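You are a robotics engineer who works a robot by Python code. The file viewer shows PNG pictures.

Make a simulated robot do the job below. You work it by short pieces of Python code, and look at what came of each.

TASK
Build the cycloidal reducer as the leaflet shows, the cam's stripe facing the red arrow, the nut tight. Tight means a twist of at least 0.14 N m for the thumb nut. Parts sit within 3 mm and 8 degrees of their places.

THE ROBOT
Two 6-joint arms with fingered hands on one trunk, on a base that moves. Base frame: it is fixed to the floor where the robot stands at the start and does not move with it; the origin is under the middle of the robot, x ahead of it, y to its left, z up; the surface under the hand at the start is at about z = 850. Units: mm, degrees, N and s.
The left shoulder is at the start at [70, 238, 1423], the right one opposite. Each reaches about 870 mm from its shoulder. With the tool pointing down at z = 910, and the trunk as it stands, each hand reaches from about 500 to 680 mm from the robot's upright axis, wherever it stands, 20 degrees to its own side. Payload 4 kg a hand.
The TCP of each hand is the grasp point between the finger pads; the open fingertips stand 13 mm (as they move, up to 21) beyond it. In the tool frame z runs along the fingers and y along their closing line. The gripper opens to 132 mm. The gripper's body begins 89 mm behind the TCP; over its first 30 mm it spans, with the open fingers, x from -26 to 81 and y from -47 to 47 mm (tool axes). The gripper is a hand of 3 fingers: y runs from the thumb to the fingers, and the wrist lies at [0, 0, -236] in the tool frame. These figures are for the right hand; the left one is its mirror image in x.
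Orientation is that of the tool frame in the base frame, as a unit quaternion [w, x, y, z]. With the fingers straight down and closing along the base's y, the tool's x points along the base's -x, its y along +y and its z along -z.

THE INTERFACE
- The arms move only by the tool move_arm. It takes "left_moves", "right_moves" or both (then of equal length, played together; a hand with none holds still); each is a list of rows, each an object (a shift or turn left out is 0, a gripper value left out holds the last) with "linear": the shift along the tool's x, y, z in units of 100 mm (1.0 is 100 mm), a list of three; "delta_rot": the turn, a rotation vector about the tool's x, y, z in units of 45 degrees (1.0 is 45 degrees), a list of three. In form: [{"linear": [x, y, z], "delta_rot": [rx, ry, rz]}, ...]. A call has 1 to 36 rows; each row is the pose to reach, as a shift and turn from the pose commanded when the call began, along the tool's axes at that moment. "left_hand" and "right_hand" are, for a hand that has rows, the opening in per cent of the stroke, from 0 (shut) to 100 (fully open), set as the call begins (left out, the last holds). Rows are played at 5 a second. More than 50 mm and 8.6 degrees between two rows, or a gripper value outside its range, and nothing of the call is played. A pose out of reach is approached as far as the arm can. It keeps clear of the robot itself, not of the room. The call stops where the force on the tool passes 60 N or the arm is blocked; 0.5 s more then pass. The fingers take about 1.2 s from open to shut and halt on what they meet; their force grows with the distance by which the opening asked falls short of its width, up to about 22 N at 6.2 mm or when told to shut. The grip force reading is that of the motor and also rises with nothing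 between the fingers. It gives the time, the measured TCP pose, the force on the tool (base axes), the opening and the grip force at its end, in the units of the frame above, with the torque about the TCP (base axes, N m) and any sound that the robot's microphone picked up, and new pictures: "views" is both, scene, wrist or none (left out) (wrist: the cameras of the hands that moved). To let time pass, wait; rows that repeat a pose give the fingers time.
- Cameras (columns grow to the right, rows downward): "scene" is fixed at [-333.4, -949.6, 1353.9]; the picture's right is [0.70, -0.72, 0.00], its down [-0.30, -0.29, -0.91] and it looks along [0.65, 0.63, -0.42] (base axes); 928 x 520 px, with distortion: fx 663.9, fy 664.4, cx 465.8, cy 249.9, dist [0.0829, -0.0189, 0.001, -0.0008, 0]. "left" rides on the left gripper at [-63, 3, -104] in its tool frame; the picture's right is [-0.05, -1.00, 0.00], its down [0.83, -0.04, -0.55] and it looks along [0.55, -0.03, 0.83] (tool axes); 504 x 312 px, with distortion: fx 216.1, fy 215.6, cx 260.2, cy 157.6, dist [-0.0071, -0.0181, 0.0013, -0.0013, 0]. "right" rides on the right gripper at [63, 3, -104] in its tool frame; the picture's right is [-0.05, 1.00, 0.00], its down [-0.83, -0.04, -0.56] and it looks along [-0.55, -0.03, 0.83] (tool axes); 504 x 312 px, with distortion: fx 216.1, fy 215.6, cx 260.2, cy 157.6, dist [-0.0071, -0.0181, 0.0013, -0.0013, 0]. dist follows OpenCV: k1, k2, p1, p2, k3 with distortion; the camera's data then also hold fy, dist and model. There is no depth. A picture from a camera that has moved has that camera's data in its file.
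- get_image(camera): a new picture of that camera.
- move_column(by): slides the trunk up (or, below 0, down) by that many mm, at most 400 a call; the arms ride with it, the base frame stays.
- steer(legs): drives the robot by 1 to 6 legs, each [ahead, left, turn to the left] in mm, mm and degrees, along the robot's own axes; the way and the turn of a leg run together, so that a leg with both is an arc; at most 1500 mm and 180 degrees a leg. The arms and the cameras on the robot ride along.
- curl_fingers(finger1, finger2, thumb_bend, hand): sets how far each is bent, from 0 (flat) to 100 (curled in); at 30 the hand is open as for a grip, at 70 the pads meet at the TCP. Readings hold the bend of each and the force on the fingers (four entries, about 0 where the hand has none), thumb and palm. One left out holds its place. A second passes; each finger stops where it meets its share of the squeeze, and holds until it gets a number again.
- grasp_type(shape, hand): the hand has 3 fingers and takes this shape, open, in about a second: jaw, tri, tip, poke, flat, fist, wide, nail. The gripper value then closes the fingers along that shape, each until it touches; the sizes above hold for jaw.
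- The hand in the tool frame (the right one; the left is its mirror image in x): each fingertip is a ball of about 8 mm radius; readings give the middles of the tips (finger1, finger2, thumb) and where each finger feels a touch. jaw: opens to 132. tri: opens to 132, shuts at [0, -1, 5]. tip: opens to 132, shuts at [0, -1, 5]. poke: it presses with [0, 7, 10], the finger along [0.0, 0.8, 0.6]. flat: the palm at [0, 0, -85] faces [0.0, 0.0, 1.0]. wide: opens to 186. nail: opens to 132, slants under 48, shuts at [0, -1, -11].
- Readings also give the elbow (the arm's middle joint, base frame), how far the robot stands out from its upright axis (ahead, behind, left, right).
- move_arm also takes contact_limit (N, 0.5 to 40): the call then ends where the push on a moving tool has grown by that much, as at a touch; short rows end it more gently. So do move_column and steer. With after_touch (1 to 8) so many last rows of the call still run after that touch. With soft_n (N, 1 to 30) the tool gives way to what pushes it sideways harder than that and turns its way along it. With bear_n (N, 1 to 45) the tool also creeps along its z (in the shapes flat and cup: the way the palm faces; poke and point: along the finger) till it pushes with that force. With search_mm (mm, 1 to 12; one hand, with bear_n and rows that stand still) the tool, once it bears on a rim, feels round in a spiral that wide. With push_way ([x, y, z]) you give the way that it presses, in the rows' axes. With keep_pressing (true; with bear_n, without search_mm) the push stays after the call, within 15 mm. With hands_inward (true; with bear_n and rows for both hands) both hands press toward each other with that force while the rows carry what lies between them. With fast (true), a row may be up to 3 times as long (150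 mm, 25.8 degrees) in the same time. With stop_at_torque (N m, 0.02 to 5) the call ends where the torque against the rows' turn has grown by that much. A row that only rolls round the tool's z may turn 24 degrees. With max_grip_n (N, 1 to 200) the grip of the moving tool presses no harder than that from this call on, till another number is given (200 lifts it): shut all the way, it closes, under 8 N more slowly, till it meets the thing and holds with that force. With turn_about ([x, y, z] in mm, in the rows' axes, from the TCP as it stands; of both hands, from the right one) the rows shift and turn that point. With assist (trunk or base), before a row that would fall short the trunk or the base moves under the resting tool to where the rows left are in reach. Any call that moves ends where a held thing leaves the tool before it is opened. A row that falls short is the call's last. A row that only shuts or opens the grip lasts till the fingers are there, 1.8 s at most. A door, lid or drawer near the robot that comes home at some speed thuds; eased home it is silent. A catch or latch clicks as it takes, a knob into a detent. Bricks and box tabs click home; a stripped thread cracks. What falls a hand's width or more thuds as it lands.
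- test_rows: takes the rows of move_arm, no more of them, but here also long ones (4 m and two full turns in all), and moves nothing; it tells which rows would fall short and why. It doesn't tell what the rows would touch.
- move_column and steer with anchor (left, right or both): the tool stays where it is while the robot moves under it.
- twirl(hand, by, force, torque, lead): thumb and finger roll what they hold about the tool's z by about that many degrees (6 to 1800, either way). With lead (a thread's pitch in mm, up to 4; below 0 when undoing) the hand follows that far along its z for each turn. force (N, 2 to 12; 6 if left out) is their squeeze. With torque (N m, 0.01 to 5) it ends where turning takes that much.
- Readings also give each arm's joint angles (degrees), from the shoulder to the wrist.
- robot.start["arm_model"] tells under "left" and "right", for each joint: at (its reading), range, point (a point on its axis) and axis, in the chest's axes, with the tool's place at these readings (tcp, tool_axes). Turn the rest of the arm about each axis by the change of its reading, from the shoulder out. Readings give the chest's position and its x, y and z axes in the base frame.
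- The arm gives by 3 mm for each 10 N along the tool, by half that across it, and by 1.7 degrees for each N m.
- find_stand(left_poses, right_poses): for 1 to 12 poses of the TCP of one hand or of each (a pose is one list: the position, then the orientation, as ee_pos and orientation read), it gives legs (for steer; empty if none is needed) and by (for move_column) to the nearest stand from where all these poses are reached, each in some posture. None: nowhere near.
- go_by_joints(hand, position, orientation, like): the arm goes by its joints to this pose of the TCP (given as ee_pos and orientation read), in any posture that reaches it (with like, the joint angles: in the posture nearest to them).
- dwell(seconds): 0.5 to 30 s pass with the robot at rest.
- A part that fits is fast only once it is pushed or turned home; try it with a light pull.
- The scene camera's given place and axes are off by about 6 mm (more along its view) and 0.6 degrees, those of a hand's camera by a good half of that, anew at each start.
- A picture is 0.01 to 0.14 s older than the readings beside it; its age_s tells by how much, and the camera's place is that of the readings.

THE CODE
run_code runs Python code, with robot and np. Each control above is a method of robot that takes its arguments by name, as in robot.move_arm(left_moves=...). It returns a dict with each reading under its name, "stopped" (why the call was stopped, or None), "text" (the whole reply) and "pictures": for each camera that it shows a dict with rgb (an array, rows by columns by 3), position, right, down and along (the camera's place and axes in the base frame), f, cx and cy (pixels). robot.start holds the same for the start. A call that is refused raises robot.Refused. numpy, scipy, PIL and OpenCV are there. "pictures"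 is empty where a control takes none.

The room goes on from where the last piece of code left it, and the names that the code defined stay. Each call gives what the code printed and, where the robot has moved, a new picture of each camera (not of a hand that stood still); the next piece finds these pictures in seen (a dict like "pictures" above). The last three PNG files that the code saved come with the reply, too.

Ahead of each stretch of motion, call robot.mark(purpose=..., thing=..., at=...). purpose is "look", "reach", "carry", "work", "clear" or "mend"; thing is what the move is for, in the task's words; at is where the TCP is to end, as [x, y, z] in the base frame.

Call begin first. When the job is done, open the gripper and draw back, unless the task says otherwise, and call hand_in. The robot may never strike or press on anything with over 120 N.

Request:
begin()

```text
The code runs in /workdir/runs/start0.
time_s: 0.0
left_ee_pos: [656.8, 238.0, 1063.9]
left_orientation: [0.0, 0.0, 1.0, 0.001]
left_force: [-0.7, 0.8, -0.4]
left_wrist_torque: [0.01, -0.03, -0.02]
left_finger_gap: 131.8
left_gripper_force: 0.2
left_shape: jaw
left_bend: [30.0, 30.0, 30.0]
left_finger forces: [0.0, 0.1, 0.0, 0.0, 0.0, 0.0]
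left_fingertips: [[-11.8, 73.9, 5.6], [11.9, 74.4, 5.4], [-0.6, -75.2, 3.2]]
left_joint angles: [52.0, 0.0, 0.0, 53.1, 0.0, -105.1, 90.0]
left_elbow: [344.1, 237.9, 1249.3]
right_ee_pos: [337.4, -460.1, 985.0]
right_orientation: [-0.001, -0.001, 1.0, 0.001]
right_force: [-0.9, 0.2, 0.6]
right_wrist_torque: [-0.01, 0.04, 0.04]
right_finger_gap: 131.9
right_gripper_force: 0.0
right_shape: jaw
right_bend: [30.0, 30.0, 30.0]
right_finger forces: [0.1, 0.0, 0.0, 0.1, 0.0, 0.0]
right_fingertips: [[12.0, 73.8, 4.6], [-12.0, 74.0, 4.7], [0.3, -75.7, 4.3]]
right_joint angles: [-34.5, 86.2, 0.0, 113.6, 71.4, -60.1, -62.6]
right_elbow: [83.4, -555.5, 1388.1]
trunk travel left (down, up): [-868.0, 72.0]
robot x, y, heading: [1.9, 1.4, 0.1]
stands out: [744.0, 235.0, 320.0, 625.0]
chest position: [3.9, -1.2, 1421.7]
chest axes: [[1.0, 0.0, -0.0026], [0.0, 1.0, 0.0011], [0.0026, -0.0011, 1.0]]
at 0 s; pictures: scene, right, left
```

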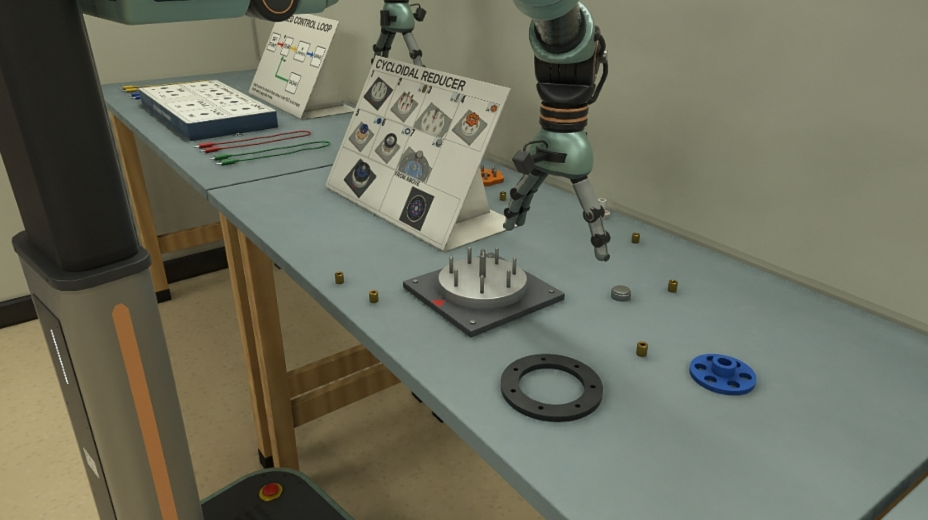

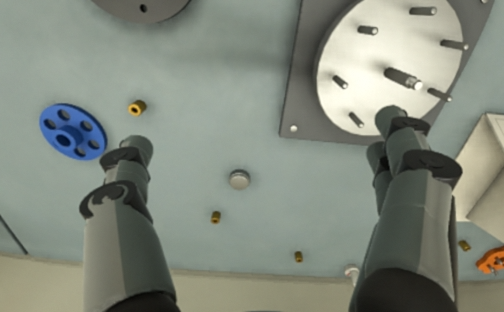

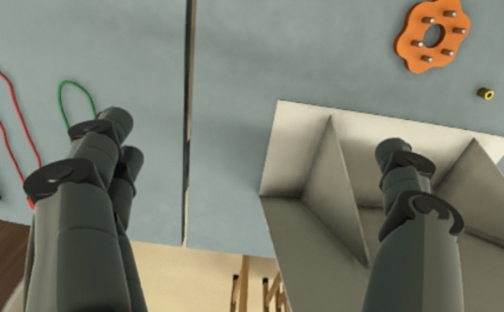

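```python
import cv2, os, json
from PIL import Image
print(robot.start.keys())
for k,v in robot.start.items():
    if k not in ('pictures','text'): print(k, v)
for c,p in robot.start['pictures'].items():
    print(c,{k:(v if k!='rgb' else v.shape) for k,v in p.items()})
def crop(rgb,box,s,name):
    im=Image.fromarray(rgb).crop(box); im=im.resize((int(im.width*s),int(im.height*s)),Image.LANCZOS); im.save(name)
S=robot.start['pictures']['scene']
crop(S['rgb'],(315,45,525,255),5,'leaf.png')
crop(S['rgb'],(320,150,780,430),3,'parts.png')
```

```text
dict_keys(['stopped', 'text', 'time_s', 'left_ee_pos', 'left_orientation', 'left_force', 'left_wrist_torque', 'left_finger_gap', 'left_gripper_force', 'left_shape', 'left_bend', 'left_finger forces', 'left_fingertips', 'left_joint angles', 'left_elbow', 'right_ee_pos', 'right_orientation', 'right_force', 'right_wrist_torque', 'right_finger_gap', 'right_gripper_force', 'right_shape', 'right_bend', 'right_finger forces', 'right_fingertips', 'right_joint angles', 'right_elbow', 'trunk travel left (down, up)', 'robot x, y, heading', 'stands out', 'chest position', 'chest axes', 'pictures', 'arm_model'])
stopped None
time_s 0.0
left_ee_pos [656.8, 238.0, 1063.9]
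left_orientation [0.0, 0.0, 1.0, 0.001]
left_force [-0.7, 0.8, -0.4]
left_wrist_torque [0.01, -0.03, -0.02]
left_finger_gap 131.8
left_gripper_force 0.2
left_shape jaw
left_bend [30.0, 30.0, 30.0]
left_finger forces [0.0, 0.1, 0.0, 0.0, 0.0, 0.0]
left_fingertips [[-11.8, 73.9, 5.6], [11.9, 74.4, 5.4], [-0.6, -75.2, 3.2]]
left_joint angles [52.0, 0.0, 0.0, 53.1, 0.0, -105.1, 90.0]
left_elbow [344.1, 237.9, 1249.3]
right_ee_pos [337.4, -460.1, 985.0]
right_orientation [-0.001, -0.001, 1.0, 0.001]
right_force [-0.9, 0.2, 0.6]
right_wrist_torque [-0.01, 0.04, 0.04]
right_finger_gap 131.9
right_gripper_force 0.0
right_shape jaw
right_bend [30.0, 30.0, 30.0]
right_finger forces [0.1, 0.0, 0.0, 0.1, 0.0, 0.0]
right_fingertips [[12.0, 73.8, 4.6], [-12.0, 74.0, 4.7], [0.3, -75.7, 4.3]]
right_joint angles [-34.5, 86.2, 0.0, 113.6, 71.4, -60.1, -62.6]
right_elbow [83.4, -555.5, 1388.1]
trunk travel left (down, up) [-868.0, 72.0]
robot x, y, heading [1.9, 1.4, 0.1]
stands out [744.0, 235.0, 320.0, 625.0]
chest position [3.9, -1.2, 1421.7]
chest axes [[1.0, 0.0, -0.0026], [0.0, 1.0, 0.0011], [0.0026, -0.0011, 1.0]]
arm_model {'left': {'at': [52.05, 0.02, 0.0, 53.14, 0.02, -105.1, 90.0], 'range': [[-66.0, 170.0], [-23.0, 147.0], [0.0, 0.0], [2.0, 144.0], [-164.0, 164.0], [-115.0, 115.0], [-172.0, 172.0]], 'point': [[66.3, 169.4, 0.4], [66.3, 239.2, 0.4], [142.3, 239.2, -58.6], [337.9, 239.1, -172.5], [443.2, 239.2, -174.6], [650.1, 239.3, -117.9], [650.3, 239.2, -172.9]], 'axis': [[0.0, -1.0, 0.0011], [0.6129, 0.0009, 0.7901], [0.0, 0.0, 0.0], [0.0003, -1.0, 0.0009], [-0.9644, -0.0005, -0.2645], [0.0002, -1.0, 0.0012], [-0.0042, 0.0012, 1.0]], 'slides': [False, False, False, False, False, False, False], 'tcp': [651.1, 239.0, -354.2], 'tool_axes': [[-1.0, -0.0002, -0.0042], [-0.0002, 1.0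, -0.0012], [0.0042, -0.0012, -1.0]]}, 'right': {'at': [-34.54, 86.25, 0.0, 113.58, 71.38, -60.07, -62.57], 'range': [[-66.0, 170.0], [-23.0, 147.0], [0.0, 0.0], [2.0, 144.0], [-164.0, 164.0], [-115.0, 115.0], [-172.0, 172.0]], 'point': [[66.3, -166.3, 0.8], [66.3, -236.1, 0.9], [62.8, -332.1, -4.2], [79.2, -556.0, -33.0], [165.9, -543.2, -91.3], [331.3, -457.7, -197.8], [331.5, -457.7, -252.8]], 'axis': [[0.0, -1.0, 0.0011], [-0.8252, 0.0006, 0.5648], [0.0, 0.0, 0.0], [0.5636, -0.0645, 0.8235], [0.7711, 0.3986, -0.4965], [0.4606, -0.8876, 0.0029], [0.0038, -0.0013, -1.0]], 'slides': [False, False, False, False, False, False, False], 'tcp': [332.2, -458.0, -434.2], 'tool_axes': [[-1.0, 0.0001, -0.0038], [0.0001, 1.0, -0.0013], [0.0038, -0.0013, -1.0]]}}
scene {'position': array([-333.4, -949.6, 1353.9]), 'right': array([ 0.6974, -0.7167,  0.    ]), 'down': array([-0.2993, -0.2913, -0.9086]), 'along': array([ 0.6512,  0.6337, -0.4176]), 'f': 663.9, 'cx': 465.8, 'cy': 249.9, 'fy': 664.4, 'dist': array([ 0.0829, -0.0189,  0.001 , -0.0008,  0.    ]), 'model': 'radial', 'age_s': 0.1, 'rgb': (520, 928, 3)}
right {'position': array([ 274.9, -457. , 1088.6]), 'right': array([ 5.340e-02,  9.985e-01, -5.000e-04]), 'down': array([ 0.8309, -0.0442,  0.5545]), 'along': array([ 0.5537, -0.03  , -0.8322]), 'f': 216.1, 'cx': 260.2, 'cy': 157.6, 'fy': 215.6, 'dist': array([-0.0071, -0.0181,  0.0013, -0.0013,  0.    ]), 'model': 'radial', 'age_s': 0.094, 'rgb': (312, 504, 3)}
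left {'position': array([ 721. ,  240.4, 1168.5]), 'right': array([ 0.0519, -0.9986, -0.002 ]), 'down': array([-0.8293, -0.0443,  0.557 ]), 'along': array([-0.5564, -0.0273, -0.8305]), 'f': 216.1, 'cx': 260.2, 'cy': 157.6, 'fy': 215.6, 'dist': array([-0.0071, -0.0181,  0.0013, -0.0013,  0.    ]), 'model': 'radial', 'age_s': 0.104, 'rgb': (312, 504, 3)}
at 0 s; pictures: leaf.png, parts.png
```

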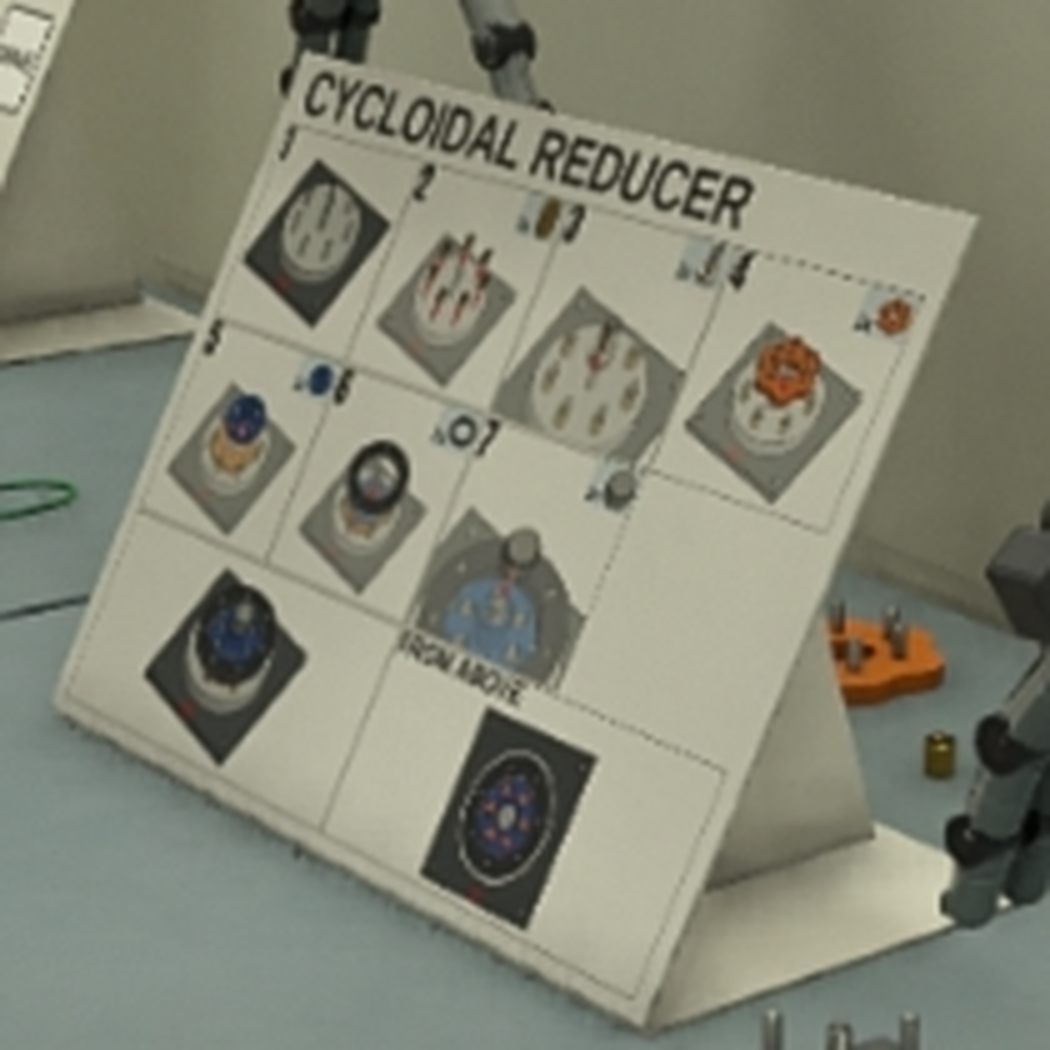

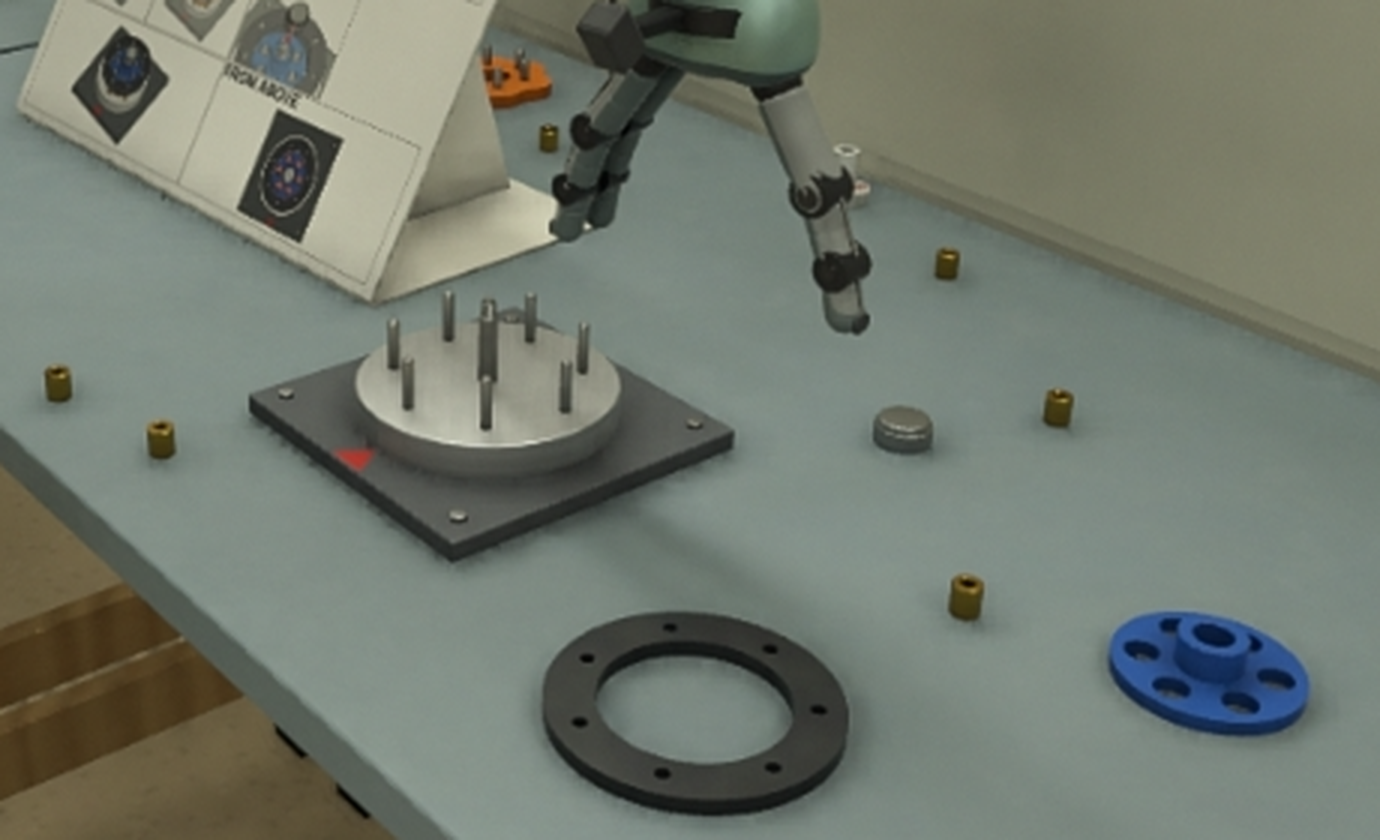

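```python
import time
from scipy.spatial.transform import Rotation as Rot
def avg(cam,n=8):
    acc=None
    for i in range(n):
        r=robot.get_image(camera=cam)
        p=r['pictures'][cam]
        a=p['rgb'].astype(np.float32)
        acc=a if acc is None else acc+a
    q=dict(p); q['rgb']=np.clip(acc/n+0.5,0,255).astype(np.uint8); q['f32']=acc/n
    return q
def Kd(p): return np.array([[p['f'],0,p['cx']],[0,p['fy'],p['cy']],[0,0,1.]]),np.array(p['dist'],float)
def Rc(p):
    R=np.array([p['right'],p['down'],p['along']],float)
    U,_,Vt=np.linalg.svd(R); return U@Vt
def ray(p,u,v):
    K,d=Kd(p); x=cv2.undistortPoints(np.array([[[u,v]]],float),K,d)[0,0]
    r=Rc(p).T@np.array([x[0],x[1],1.]); return r/np.linalg.norm(r)
def onz(p,u,v,z):
    r=ray(p,u,v); o=np.array(p['position'],float); return o+r*(z-o[2])/r[2]
def proj(p,P):
    K,d=Kd(p); P=np.atleast_2d(np.array(P,float)); X=(P-np.array(p['position']))@Rc(p).T
    return cv2.projectPoints(X,np.zeros(3),np.zeros(3),K,d)[0][:,0]
def tri(obs):
    A=np.zeros((3,3));b=np.zeros(3)
    for p,u,v in obs:
        r=ray(p,u,v);M=np.eye(3)-np.outer(r,r);A+=M;b+=M@np.array(p['position'])
    X=np.linalg.solve(A,b)
    return X,[np.round(proj(p,X)[0]-[u,v],1) for p,u,v in obs]
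t=time.time()
S0=avg('scene',12);R0=avg('right',12);L0=avg('left',12)
print(time.time()-t)
crop(R0['rgb'],(0,0,504,312),3,'r.png');crop(L0['rgb'],(0,0,504,312),3,'l.png')
# rectify leaflet
src=np.float32([[375.5,55.5],[510.5,88],[445,250],[325.5,186.5]])
W,H=1400,1200
M=cv2.getPerspectiveTransform(src,np.float32([[0,0],[W,0],[W,H],[0,H]]))
Image.fromarray(cv2.warpPerspective(S0['rgb'],M,(W,H),flags=cv2.INTER_CUBIC)).save('leaf.png')
```

```text
28.632400512695312
at 0 s; pictures: r.png, l.png, leaf.png
```

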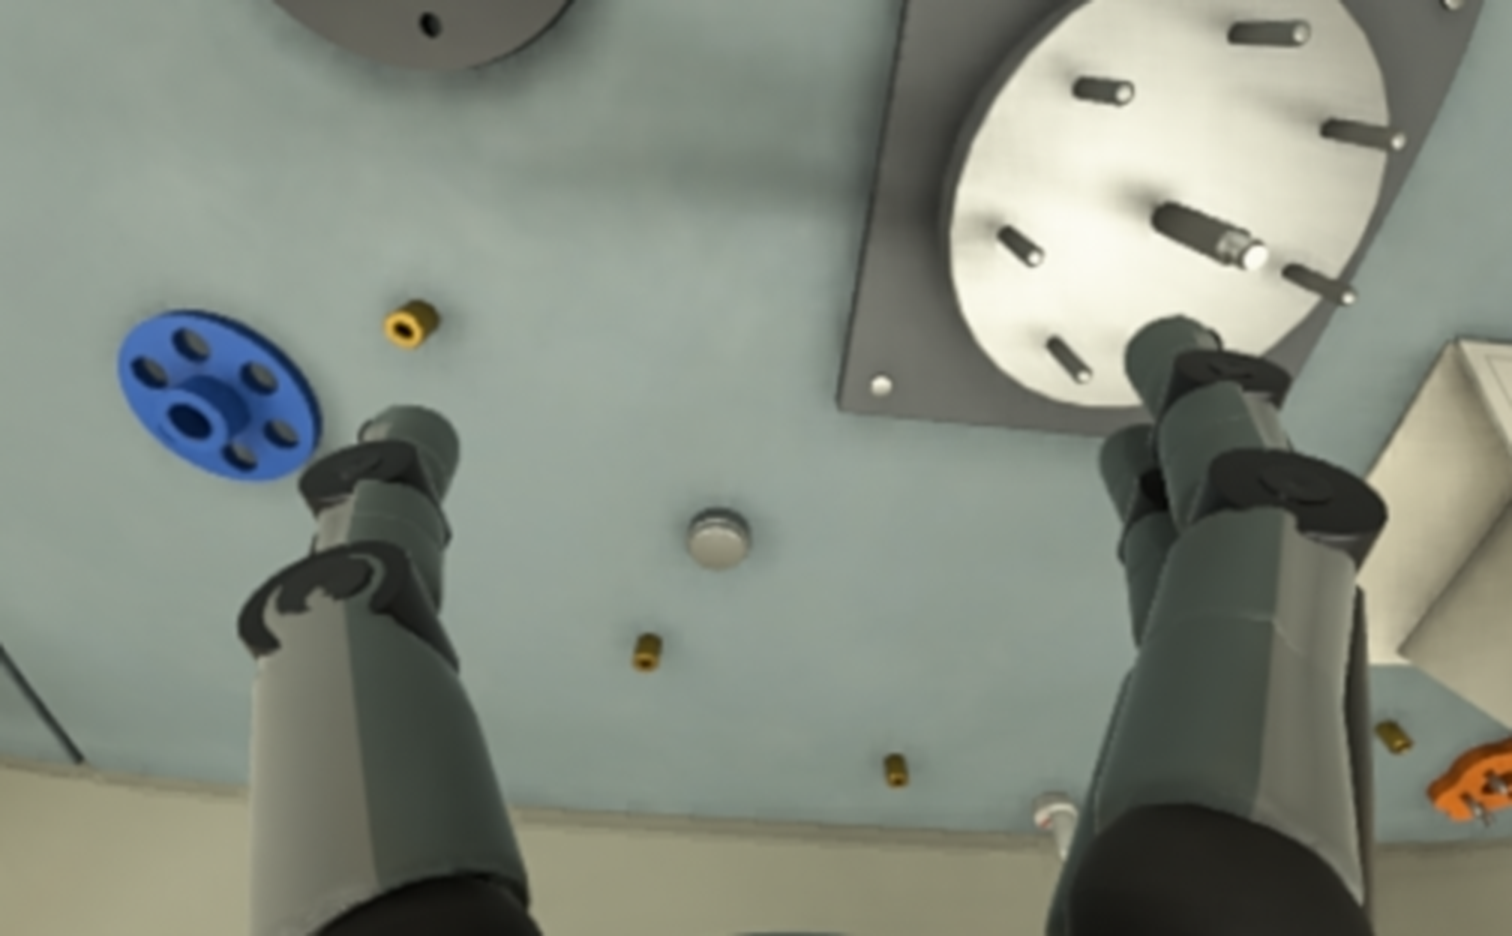

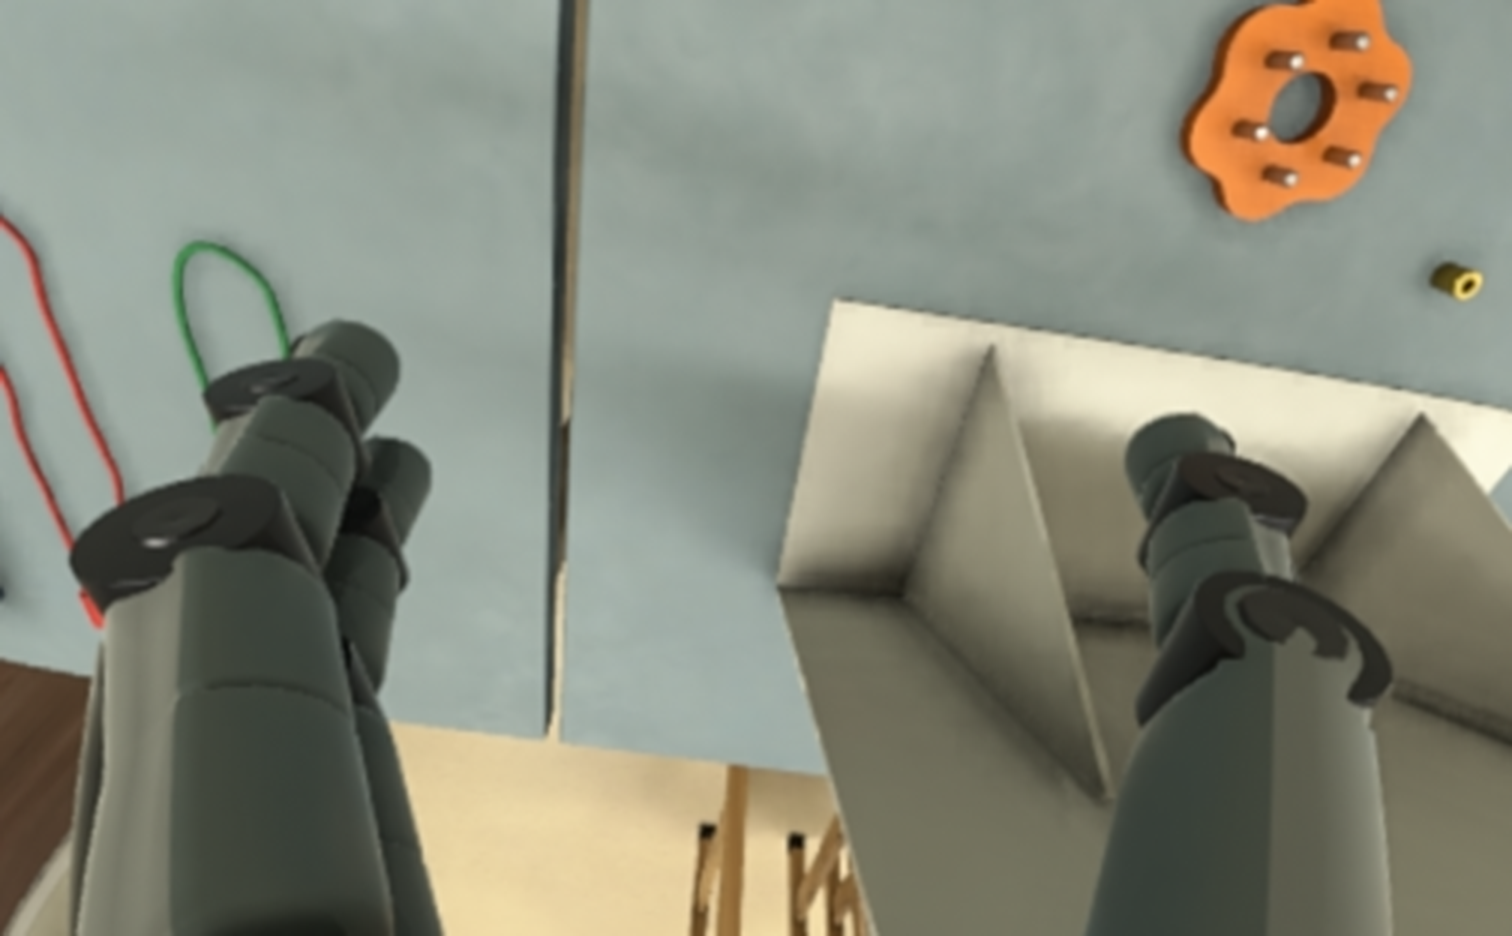

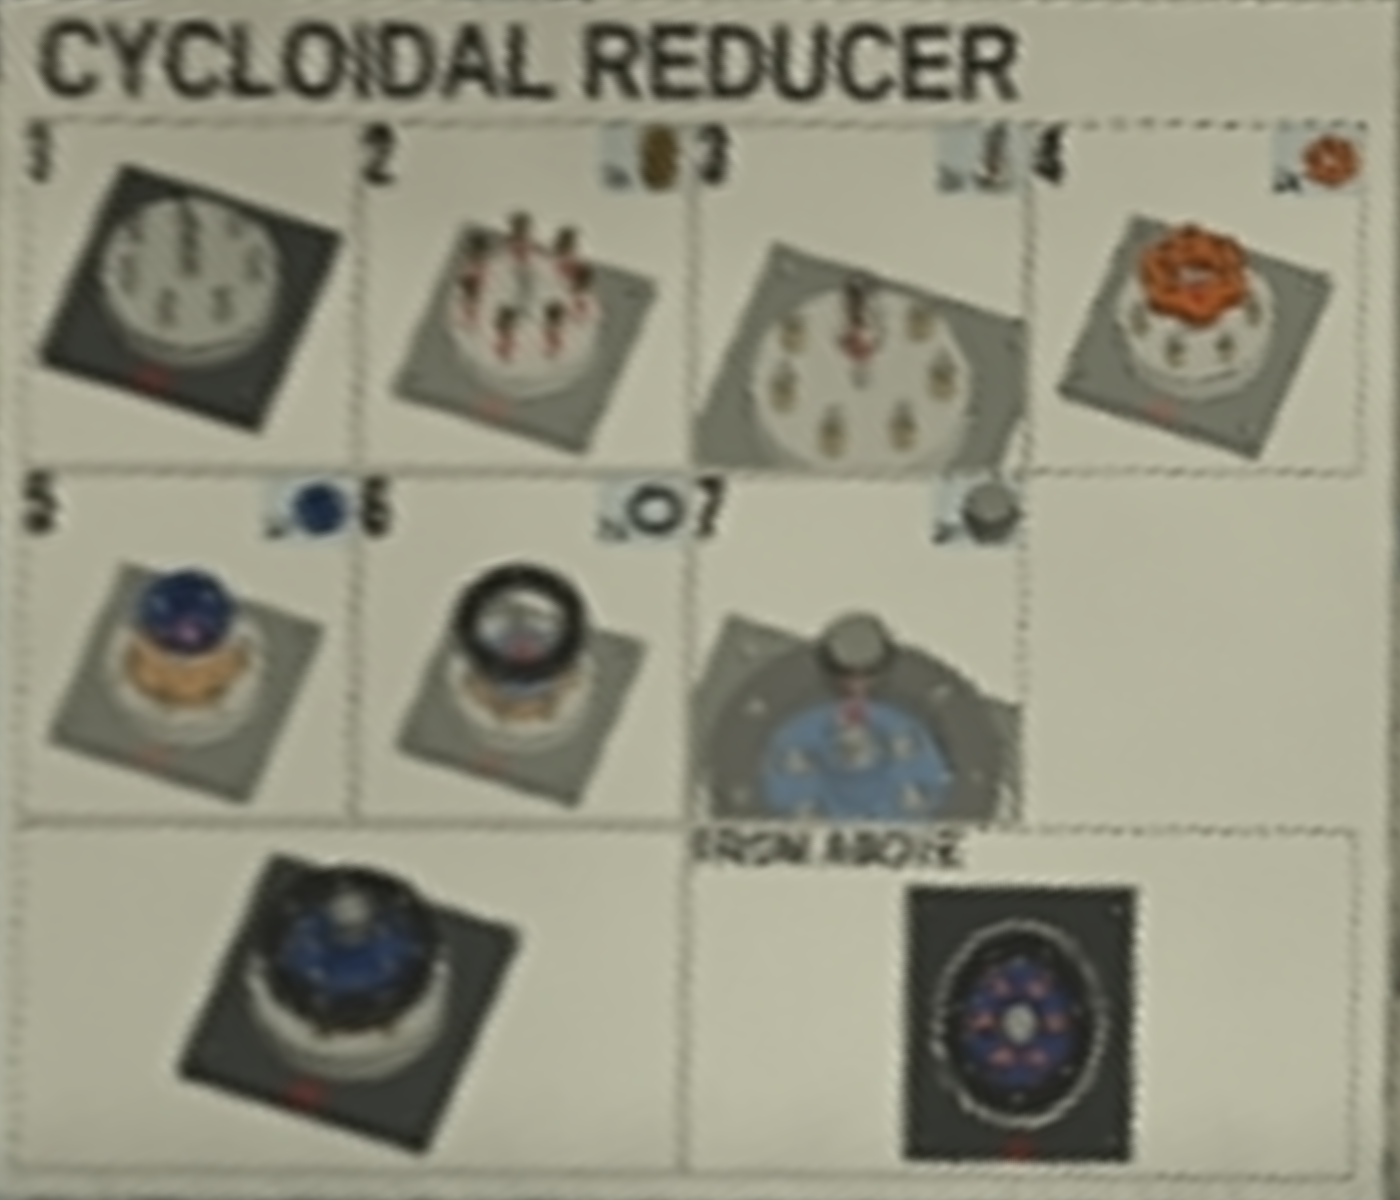

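```python
def zoom(p,box,s,name,grid=10):
    im=cv2.resize(p['rgb'][box[1]:box[3],box[0]:box[2]],None,fx=s,fy=s,interpolation=cv2.INTER_CUBIC)
    im=np.ascontiguousarray(im)
    if grid:
        for u in range((box[0]//grid+1)*grid,box[2],grid):
            x=int((u-box[0]+.5)*s); cv2.line(im,(x,0),(x,8),(255,255,0),1); cv2.putText(im,str(u),(x-12,20),0,.38,(255,255,0),1)
        for v in range((box[1]//grid+1)*grid,box[3],grid):
            y=int((v-box[1]+.5)*s); cv2.line(im,(0,y),(8,y),(255,255,0),1); cv2.putText(im,str(v),(10,y+4),0,.38,(255,255,0),1)
    Image.fromarray(im).save(name)
def f3(u,v): return ((u+.5)/3-.5,(v+.5)/3-.5)
def s3(u,v): return (320+(u+.5)/3-.5,150+(v+.5)/3-.5)
pairs={'rA top':(s3(966,581),f3(404,329)),'rB top':(s3(1058,395),f3(646,662)),'rC top':(s3(947,254),f3(897,779)),'nut top':(s3(903,420),f3(718,546)),
'blue hub':(s3(1213,636),f3(190,421)),'shaft':(s3(488,303),f3(1254,255)),'screw':(s3(694,424),f3(881,385)),'corner':(s3(734,431),f3(838,408)),'ringhole':(s3(818,709),f3(430,24)),'rD':(s3(549,129),f3(1402,745))}
for k,(a,b) in pairs.items(): 
    X,e=tri([(S0,*a),(R0,*b)]); print(k,X.round(1),e)
print(tri([(S0,*s3(549,129)),(L0,*f3(1467,284))]))
def topview(p,z,x0,x1,y0,y1,s,name=None):
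    # image: up=+x, left=+y
    xs=np.arange(x1,x0,-1/s); ys=np.arange(y1,y0,-1/s)
    X,Y=np.meshgrid(xs,ys,indexing='ij'); P=np.stack([X,Y,np.full_like(X,z)],-1).reshape(-1,3)
    K,d=Kd(p); C=(P-np.array(p['position']))@Rc(p).T
    x=C[:,0]/C[:,2];y=C[:,1]/C[:,2];r2=x*x+y*y;k=1+d[0]*r2+d[1]*r2*r2
    u=(x*k+2*d[2]*x*y+d[3]*(r2+2*x*x))*K[0,0]+K[0,2]; v=(y*k+d[2]*(r2+2*y*y)+2*d[3]*x*y)*K[1,1]+K[1,2]
    bad=(C[:,2]<=1)|(r2>3); u[bad]=-9;v[bad]=-9
    im=cv2.remap(p['rgb'],u.reshape(X.shape).astype(np.float32),v.reshape(X.shape).astype(np.float32),cv2.INTER_CUBIC)
    g=100 if s<3 else (20 if s<7 else 10)
    for xx in range(int(np.ceil(x0/g)*g),int(x1),g):
        r=int((x1-xx)*s); cv2.line(im,(0,r),(10,r),(255,255,0),1); cv2.putText(im,str(xx),(12,r+4),0,.4,(255,255,0),1)
    for yy in range(int(np.ceil(y0/g)*g),int(y1),g):
        c=int((y1-yy)*s); cv2.line(im,(c,0),(c,10),(255,255,0),1); cv2.putText(im,str(yy),(c-14,22),0,.4,(255,255,0),1)
    if name: Image.fromarray(im).save(name)
    return im
topview(S0,850,50,900,-900,400,1.1,'top.png');
zoom(S0,(470,150,660,260),7,'z1.png')
zoom(S0,(395,235,575,345),8,'z2.png')
```

```text
rA top [ 353.3 -594.9  877.2] [array([-3.4,  2.1]), array([-2.7,  4.2])]
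rB top [ 532.  -540.5  878.4] [array([-3.4,  3.9]), array([-1.8,  5.3])]
rC top [ 638.3 -411.5  882.6] [array([-3.2,  4.6]), array([-0.8,  6. ])]
nut top [ 457.1 -497.   878.6] [array([-3.6,  2.6]), array([-2.3,  4.6])]
blue hub [ 383.6 -690.4  879.2] [array([-3.3,  3. ]), array([-2.6,  4.3])]
shaft [ 316.8 -353.5  946.2] [array([1.4, 0.8]), array([ 4.2, -1.4])]
screw [ 377.4 -430.2  885.5] [array([-2.1,  0.4]), array([-2.1,  2.2])]
corner [ 388.3 -445.5  882.5] [array([-2.8,  0.8]), array([-2.5,  3. ])]
ringhole [ 268.  -574.1  844.6] [array([-7.4,  1.6]), array([-5.8,  8.1])]
rD [ 472.3 -258.5  969.5] [array([2.5, 2.1]), array([7. , 1.3])]
(array([655.06708122, -87.55891   , 880.31992528]), [array([-2.6,  1.4]), array([ 5.2, -2. ])])
at 0 s; pictures: top.png, z1.png, z2.png
```

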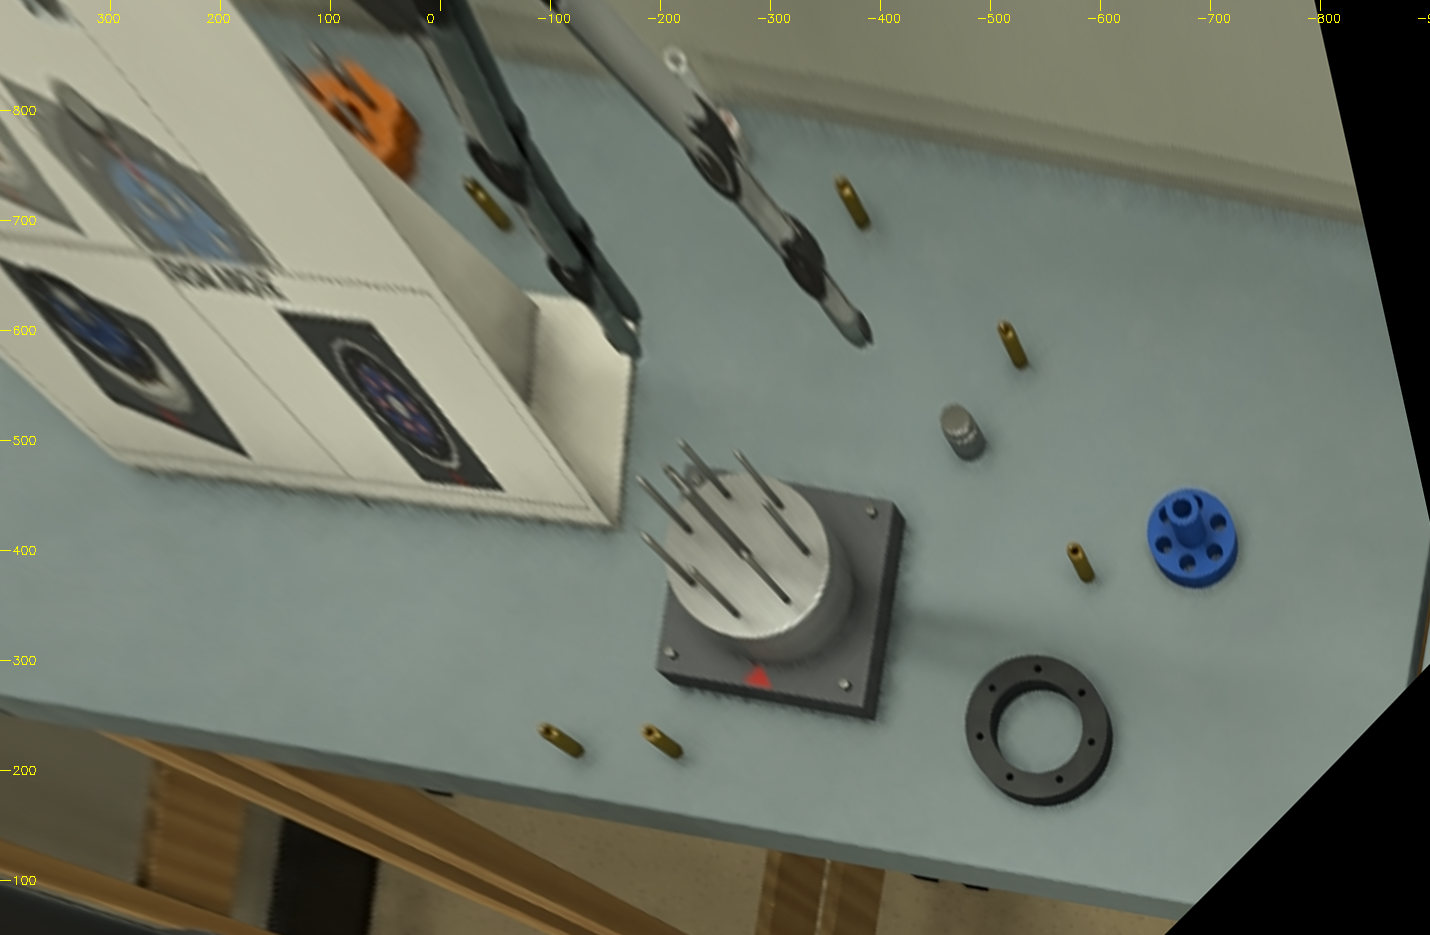

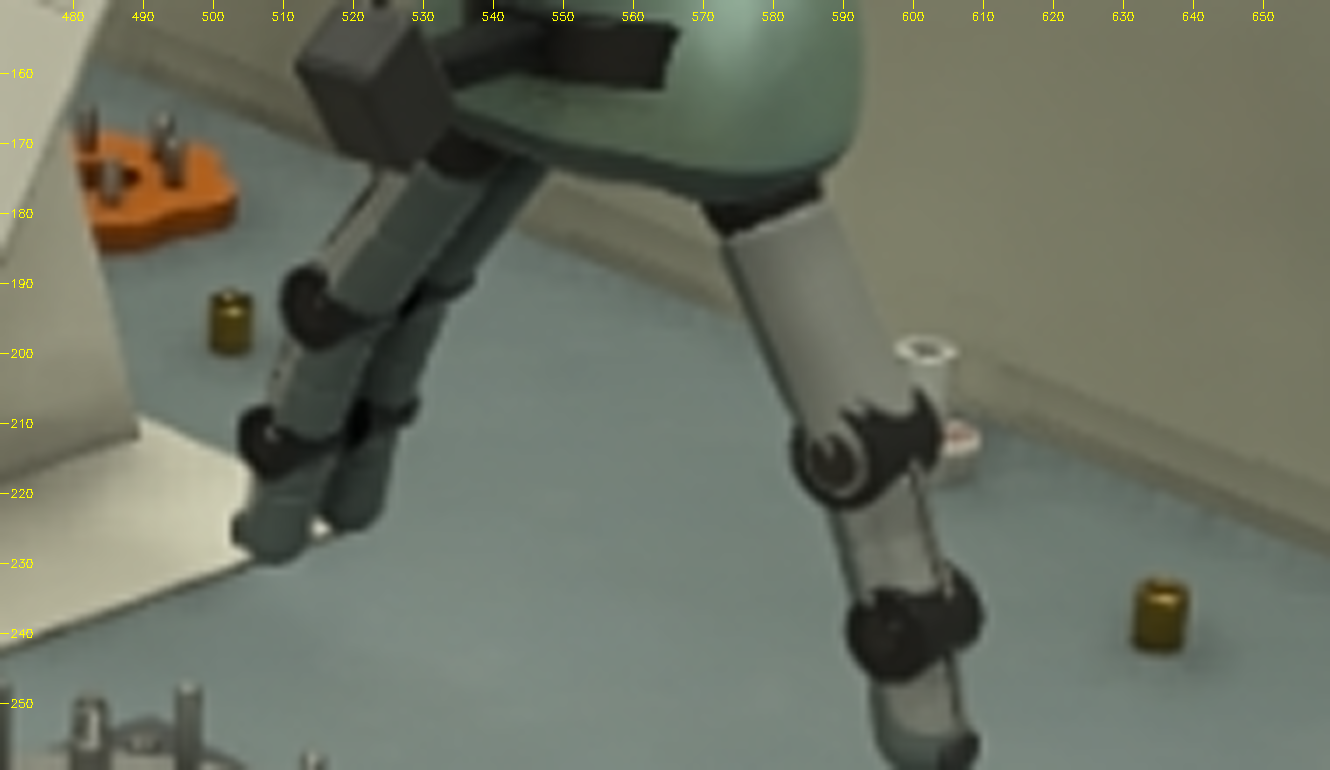

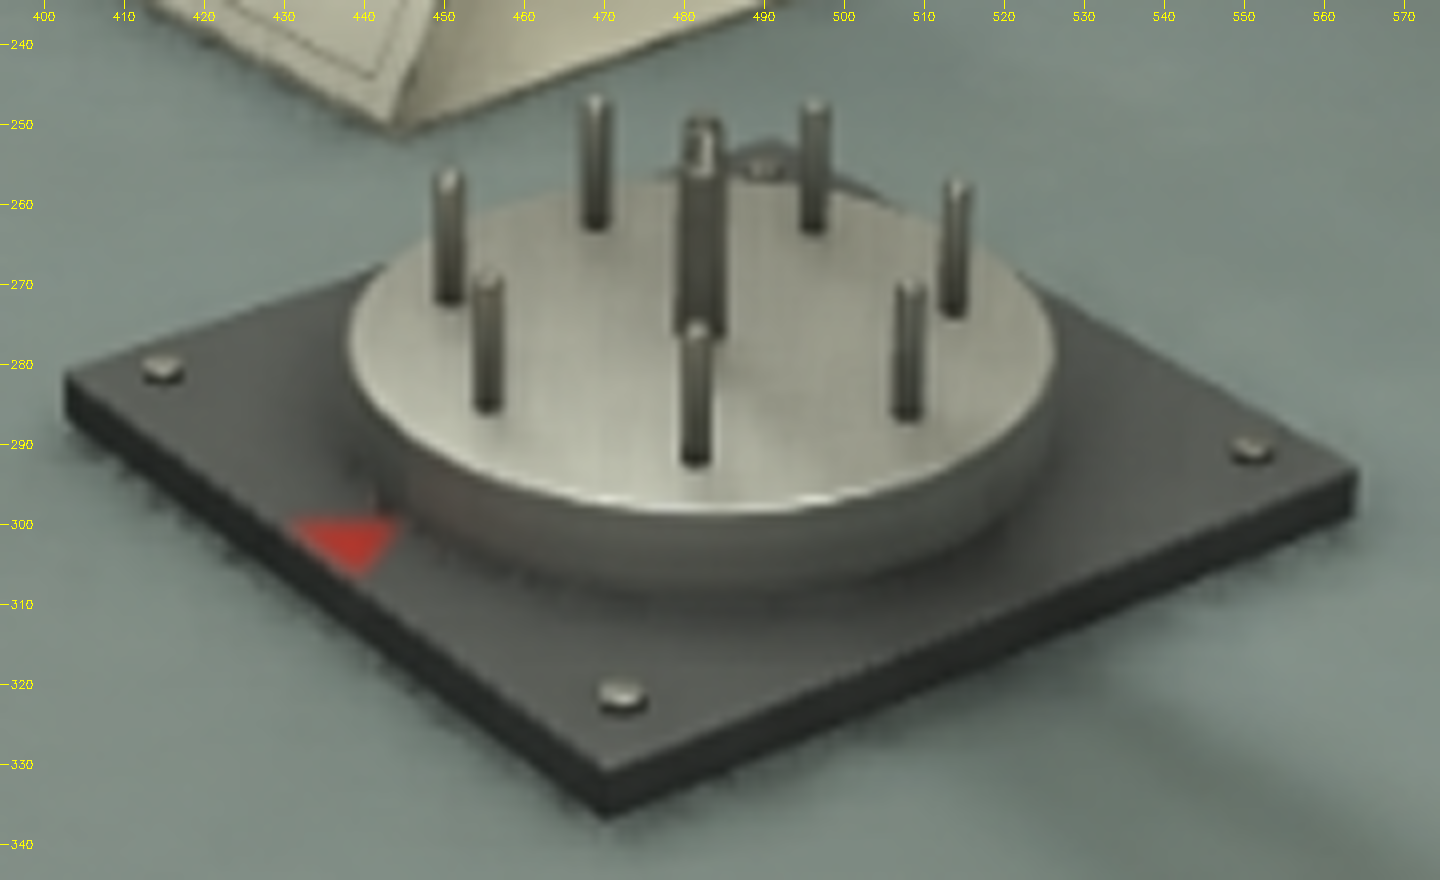

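```python
from scipy.optimize import least_squares
AM=robot.start['arm_model']
def q2R(q): return Rot.from_quat([q[1],q[2],q[3],q[0]]).as_matrix()
def R2q(R): q=Rot.from_matrix(R).as_quat(); return [float(q[3]),float(q[0]),float(q[1]),float(q[2])]
def fk(side,j):
    m=AM[side]; R=np.eye(3); t=np.zeros(3); pts=[]
    for i in range(7):
        p=np.array(m['point'][i]); pts.append(R@p+t)
        a=np.array(m['axis'][i])
        if np.linalg.norm(a)<.5: continue
        Ri=Rot.from_rotvec(a/np.linalg.norm(a)*np.radians(j[i]-m['at'][i])).as_matrix()
        t=t+R@(p-Ri@p); R=R@Ri
    return R@np.array(m['tcp'])+t, R@np.array(m['tool_axes']).T, np.array(pts)
idx=[0,1,3,4,5,6]
def ik(side,P,R,chest=(3.9,-1.2,1421.7),head=0,j0=None):
    m=AM[side]; Rb=Rot.from_euler('z',head,degrees=True).as_matrix()
    Pl=Rb.T@(np.array(P)-np.array(chest)); Rl=Rb.T@R
    j0=np.array(m['at'] if j0 is None else j0,float); lo=np.array(m['range'])[idx,0]; hi=np.array(m['range'])[idx,1]
    def f(x):
        j=np.zeros(7); j[idx]=x; p,r,_=fk(side,j)
        return np.r_[p-Pl,200*Rot.from_matrix(r@Rl.T).as_rotvec()]
    s=least_squares(f,np.clip(j0[idx],lo+.1,hi-.1),bounds=(lo,hi),max_nfev=60)
    j=np.zeros(7); j[idx]=s.x
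    return j,np.linalg.norm(s.fun),fk(side,j)[2]@Rb.T+np.array(chest)
def Rdown(yaw,tilt=0):
    # yaw 0: as at start (tool x = -X). tilt about the tool y
    return Rot.from_euler('z',yaw,degrees=True).as_matrix()@np.diag([-1.,1,-1])@Rot.from_euler('y',tilt,degrees=True).as_matrix()
for n,(u,v) in dict(E=(339.3,281),F=(373.5,300),A=(642,353),B=(672.5,289.5),C=(635.3,241),D=(502.4,199),nut=(621,297),cam=(603,217),disc=(485,181),blue=(723,377),ring=(551.5,390),
   lfL=(325.5,187.5),lfR=(444.5,251.5),lfB=(517,226),edge1=(208,190),edge2=(545,520)).items():
    print(n,onz(S0,u,v,850).round(0))
# leaflet top corners : assume above the lines through bottom corners
for z in (1050,1080,1100,1120): print(z,onz(S0,510.5,88,z).round(0),onz(S0,375.5,55.5,z).round(0))
for n,P in dict(base=(350,-325,900),E=(215,-125,865),F=(215,-215,865),A=(365,-590,865),B=(560,-530,865),C=(690,-390,865),D=(690,-60,865),cam=(760,-270,880),disc=(780,70,865),blue=(410,-685,870),ring=(235,-545,865)).items():
    out=[]
    for ch in [(4,-1,1422),(4,-1,1300),(4,-1,1200)]:
        j,e,pts=ik('right',P,Rdown(0),ch); out.append((round(e),j[idx].round().astype(int).tolist(),int(pts[3][2])))
    print(n,out)
```

```text
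E [ 220. -121.  850.]
F [ 218. -212.  850.]
A [ 380. -588.  850.]
B [ 574. -527.  850.]
C [ 701. -384.  850.]
D [698. -57. 850.]
nut [ 496. -483.  850.]
cam [ 761. -273.  850.]
disc [761.  52. 850.]
blue [ 404. -689.  850.]
ring [ 228. -551.  850.]
lfL [473. 280. 850.]
lfR [ 421. -162.  850.]
lfB [ 603. -179.  850.]
edge1 [281. 449. 850.]
edge2 [  62. -671.  850.]
1050 [ 854.   62. 1050.] [ 939.  661. 1050.]
1080 [ 737.  -38. 1080.] [ 814.  502. 1080.]
1100 [ 659. -104. 1100.] [ 730.  396. 1100.]
1120 [ 581. -171. 1120.] [ 646.  290. 1120.]
base [(0, [-13, 22, 111, 21, -97, -82], 1125), (0, [-8, 35, 127, 38, -113, -68], 1036), (0, [-30, 133, 135, 97, -40, -37], 1376)]
E [(26, [-37, -23, 120, -13, -84, -102], 1167), (51, [-34, -23, 141, -9, -109, -105], 1040), (107, [-22, 17, 144, 44, -115, -62], 906)]
F [(0, [-37, -8, 124, -6, -86, -94], 1151), (5, [-35, -16, 144, -14, -108, -104], 1031), (69, [-17, 40, 144, 59, -115, -48], 956)]
A [(0, [-3, 49, 68, 52, -73, -107], 1211), (0, [-19, 75, 87, 76, -70, -93], 1214), (22, [-18, 90, 89, 91, -77, -91], 1192)]
B [(11, [50, 27, 11, 18, -63, -119], 1262), (0, [40, 32, 49, 24, -93, -111], 1112), (0, [-66, 144, 61, 162, -50, -112], 1280)]
C [(54, [55, 12, 11, 7, -56, -103], 1268), (20, [66, 13, 11, 5, -73, -103], 1202), (5, [75, 14, 11, 4, -85, -104], 1150)]
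D [(58, [55, -14, 11, -8, -56, -75], 1268), (24, [66, -15, 11, -6, -73, -75], 1202), (9, [75, -16, 11, -4, -85, -74], 1151)]
cam [(83, [58, 2, 11, 1, -53, -93], 1278), (51, [68, 3, 11, 1, -69, -93], 1210), (37, [77, 3, 11, 1, -80, -93], 1158)]
disc [(146, [55, -21, 11, -12, -44, -68], 1276), (110, [65, -22, 11, -9, -56, -68], 1204), (94, [74, -23, 11, -5, -67, -68], 1149)]
blue [(4, [39, 44, 11, 36, -64, -139], 1264), (0, [17, 57, 54, 54, -86, -120], 1144), (0, [15, 68, 64, 64, -95, -114], 1092)]
ring [(0, [-47, 72, 95, 67, -45, -84], 1331), (65, [-43, 90, 99, 83, -61, -79], 1280), (102, [-25, 90, 100, 88, -88, -79], 1188)]
at 0 s; pictures: none, as the robot has not moved
```

```python
zoom(S0,(0,180,480,520),3,'z1.png',20)
topview(S0,0,-500,1200,-800,1200,.7,'top.png');
print(robot.find_stand(right_poses=[list(P)+R2q(Rdown(0)) for P in [(350,-325,900),(690,-390,865),(690,-60,865),(760,-270,880),(780,70,865)]]))
```

```text
{'stopped': None, 'text': 'legs: None\nby: None', 'legs': None, 'by': None, 'pictures': {}}
at 0 s; pictures: scene, z1.png, top.png
```

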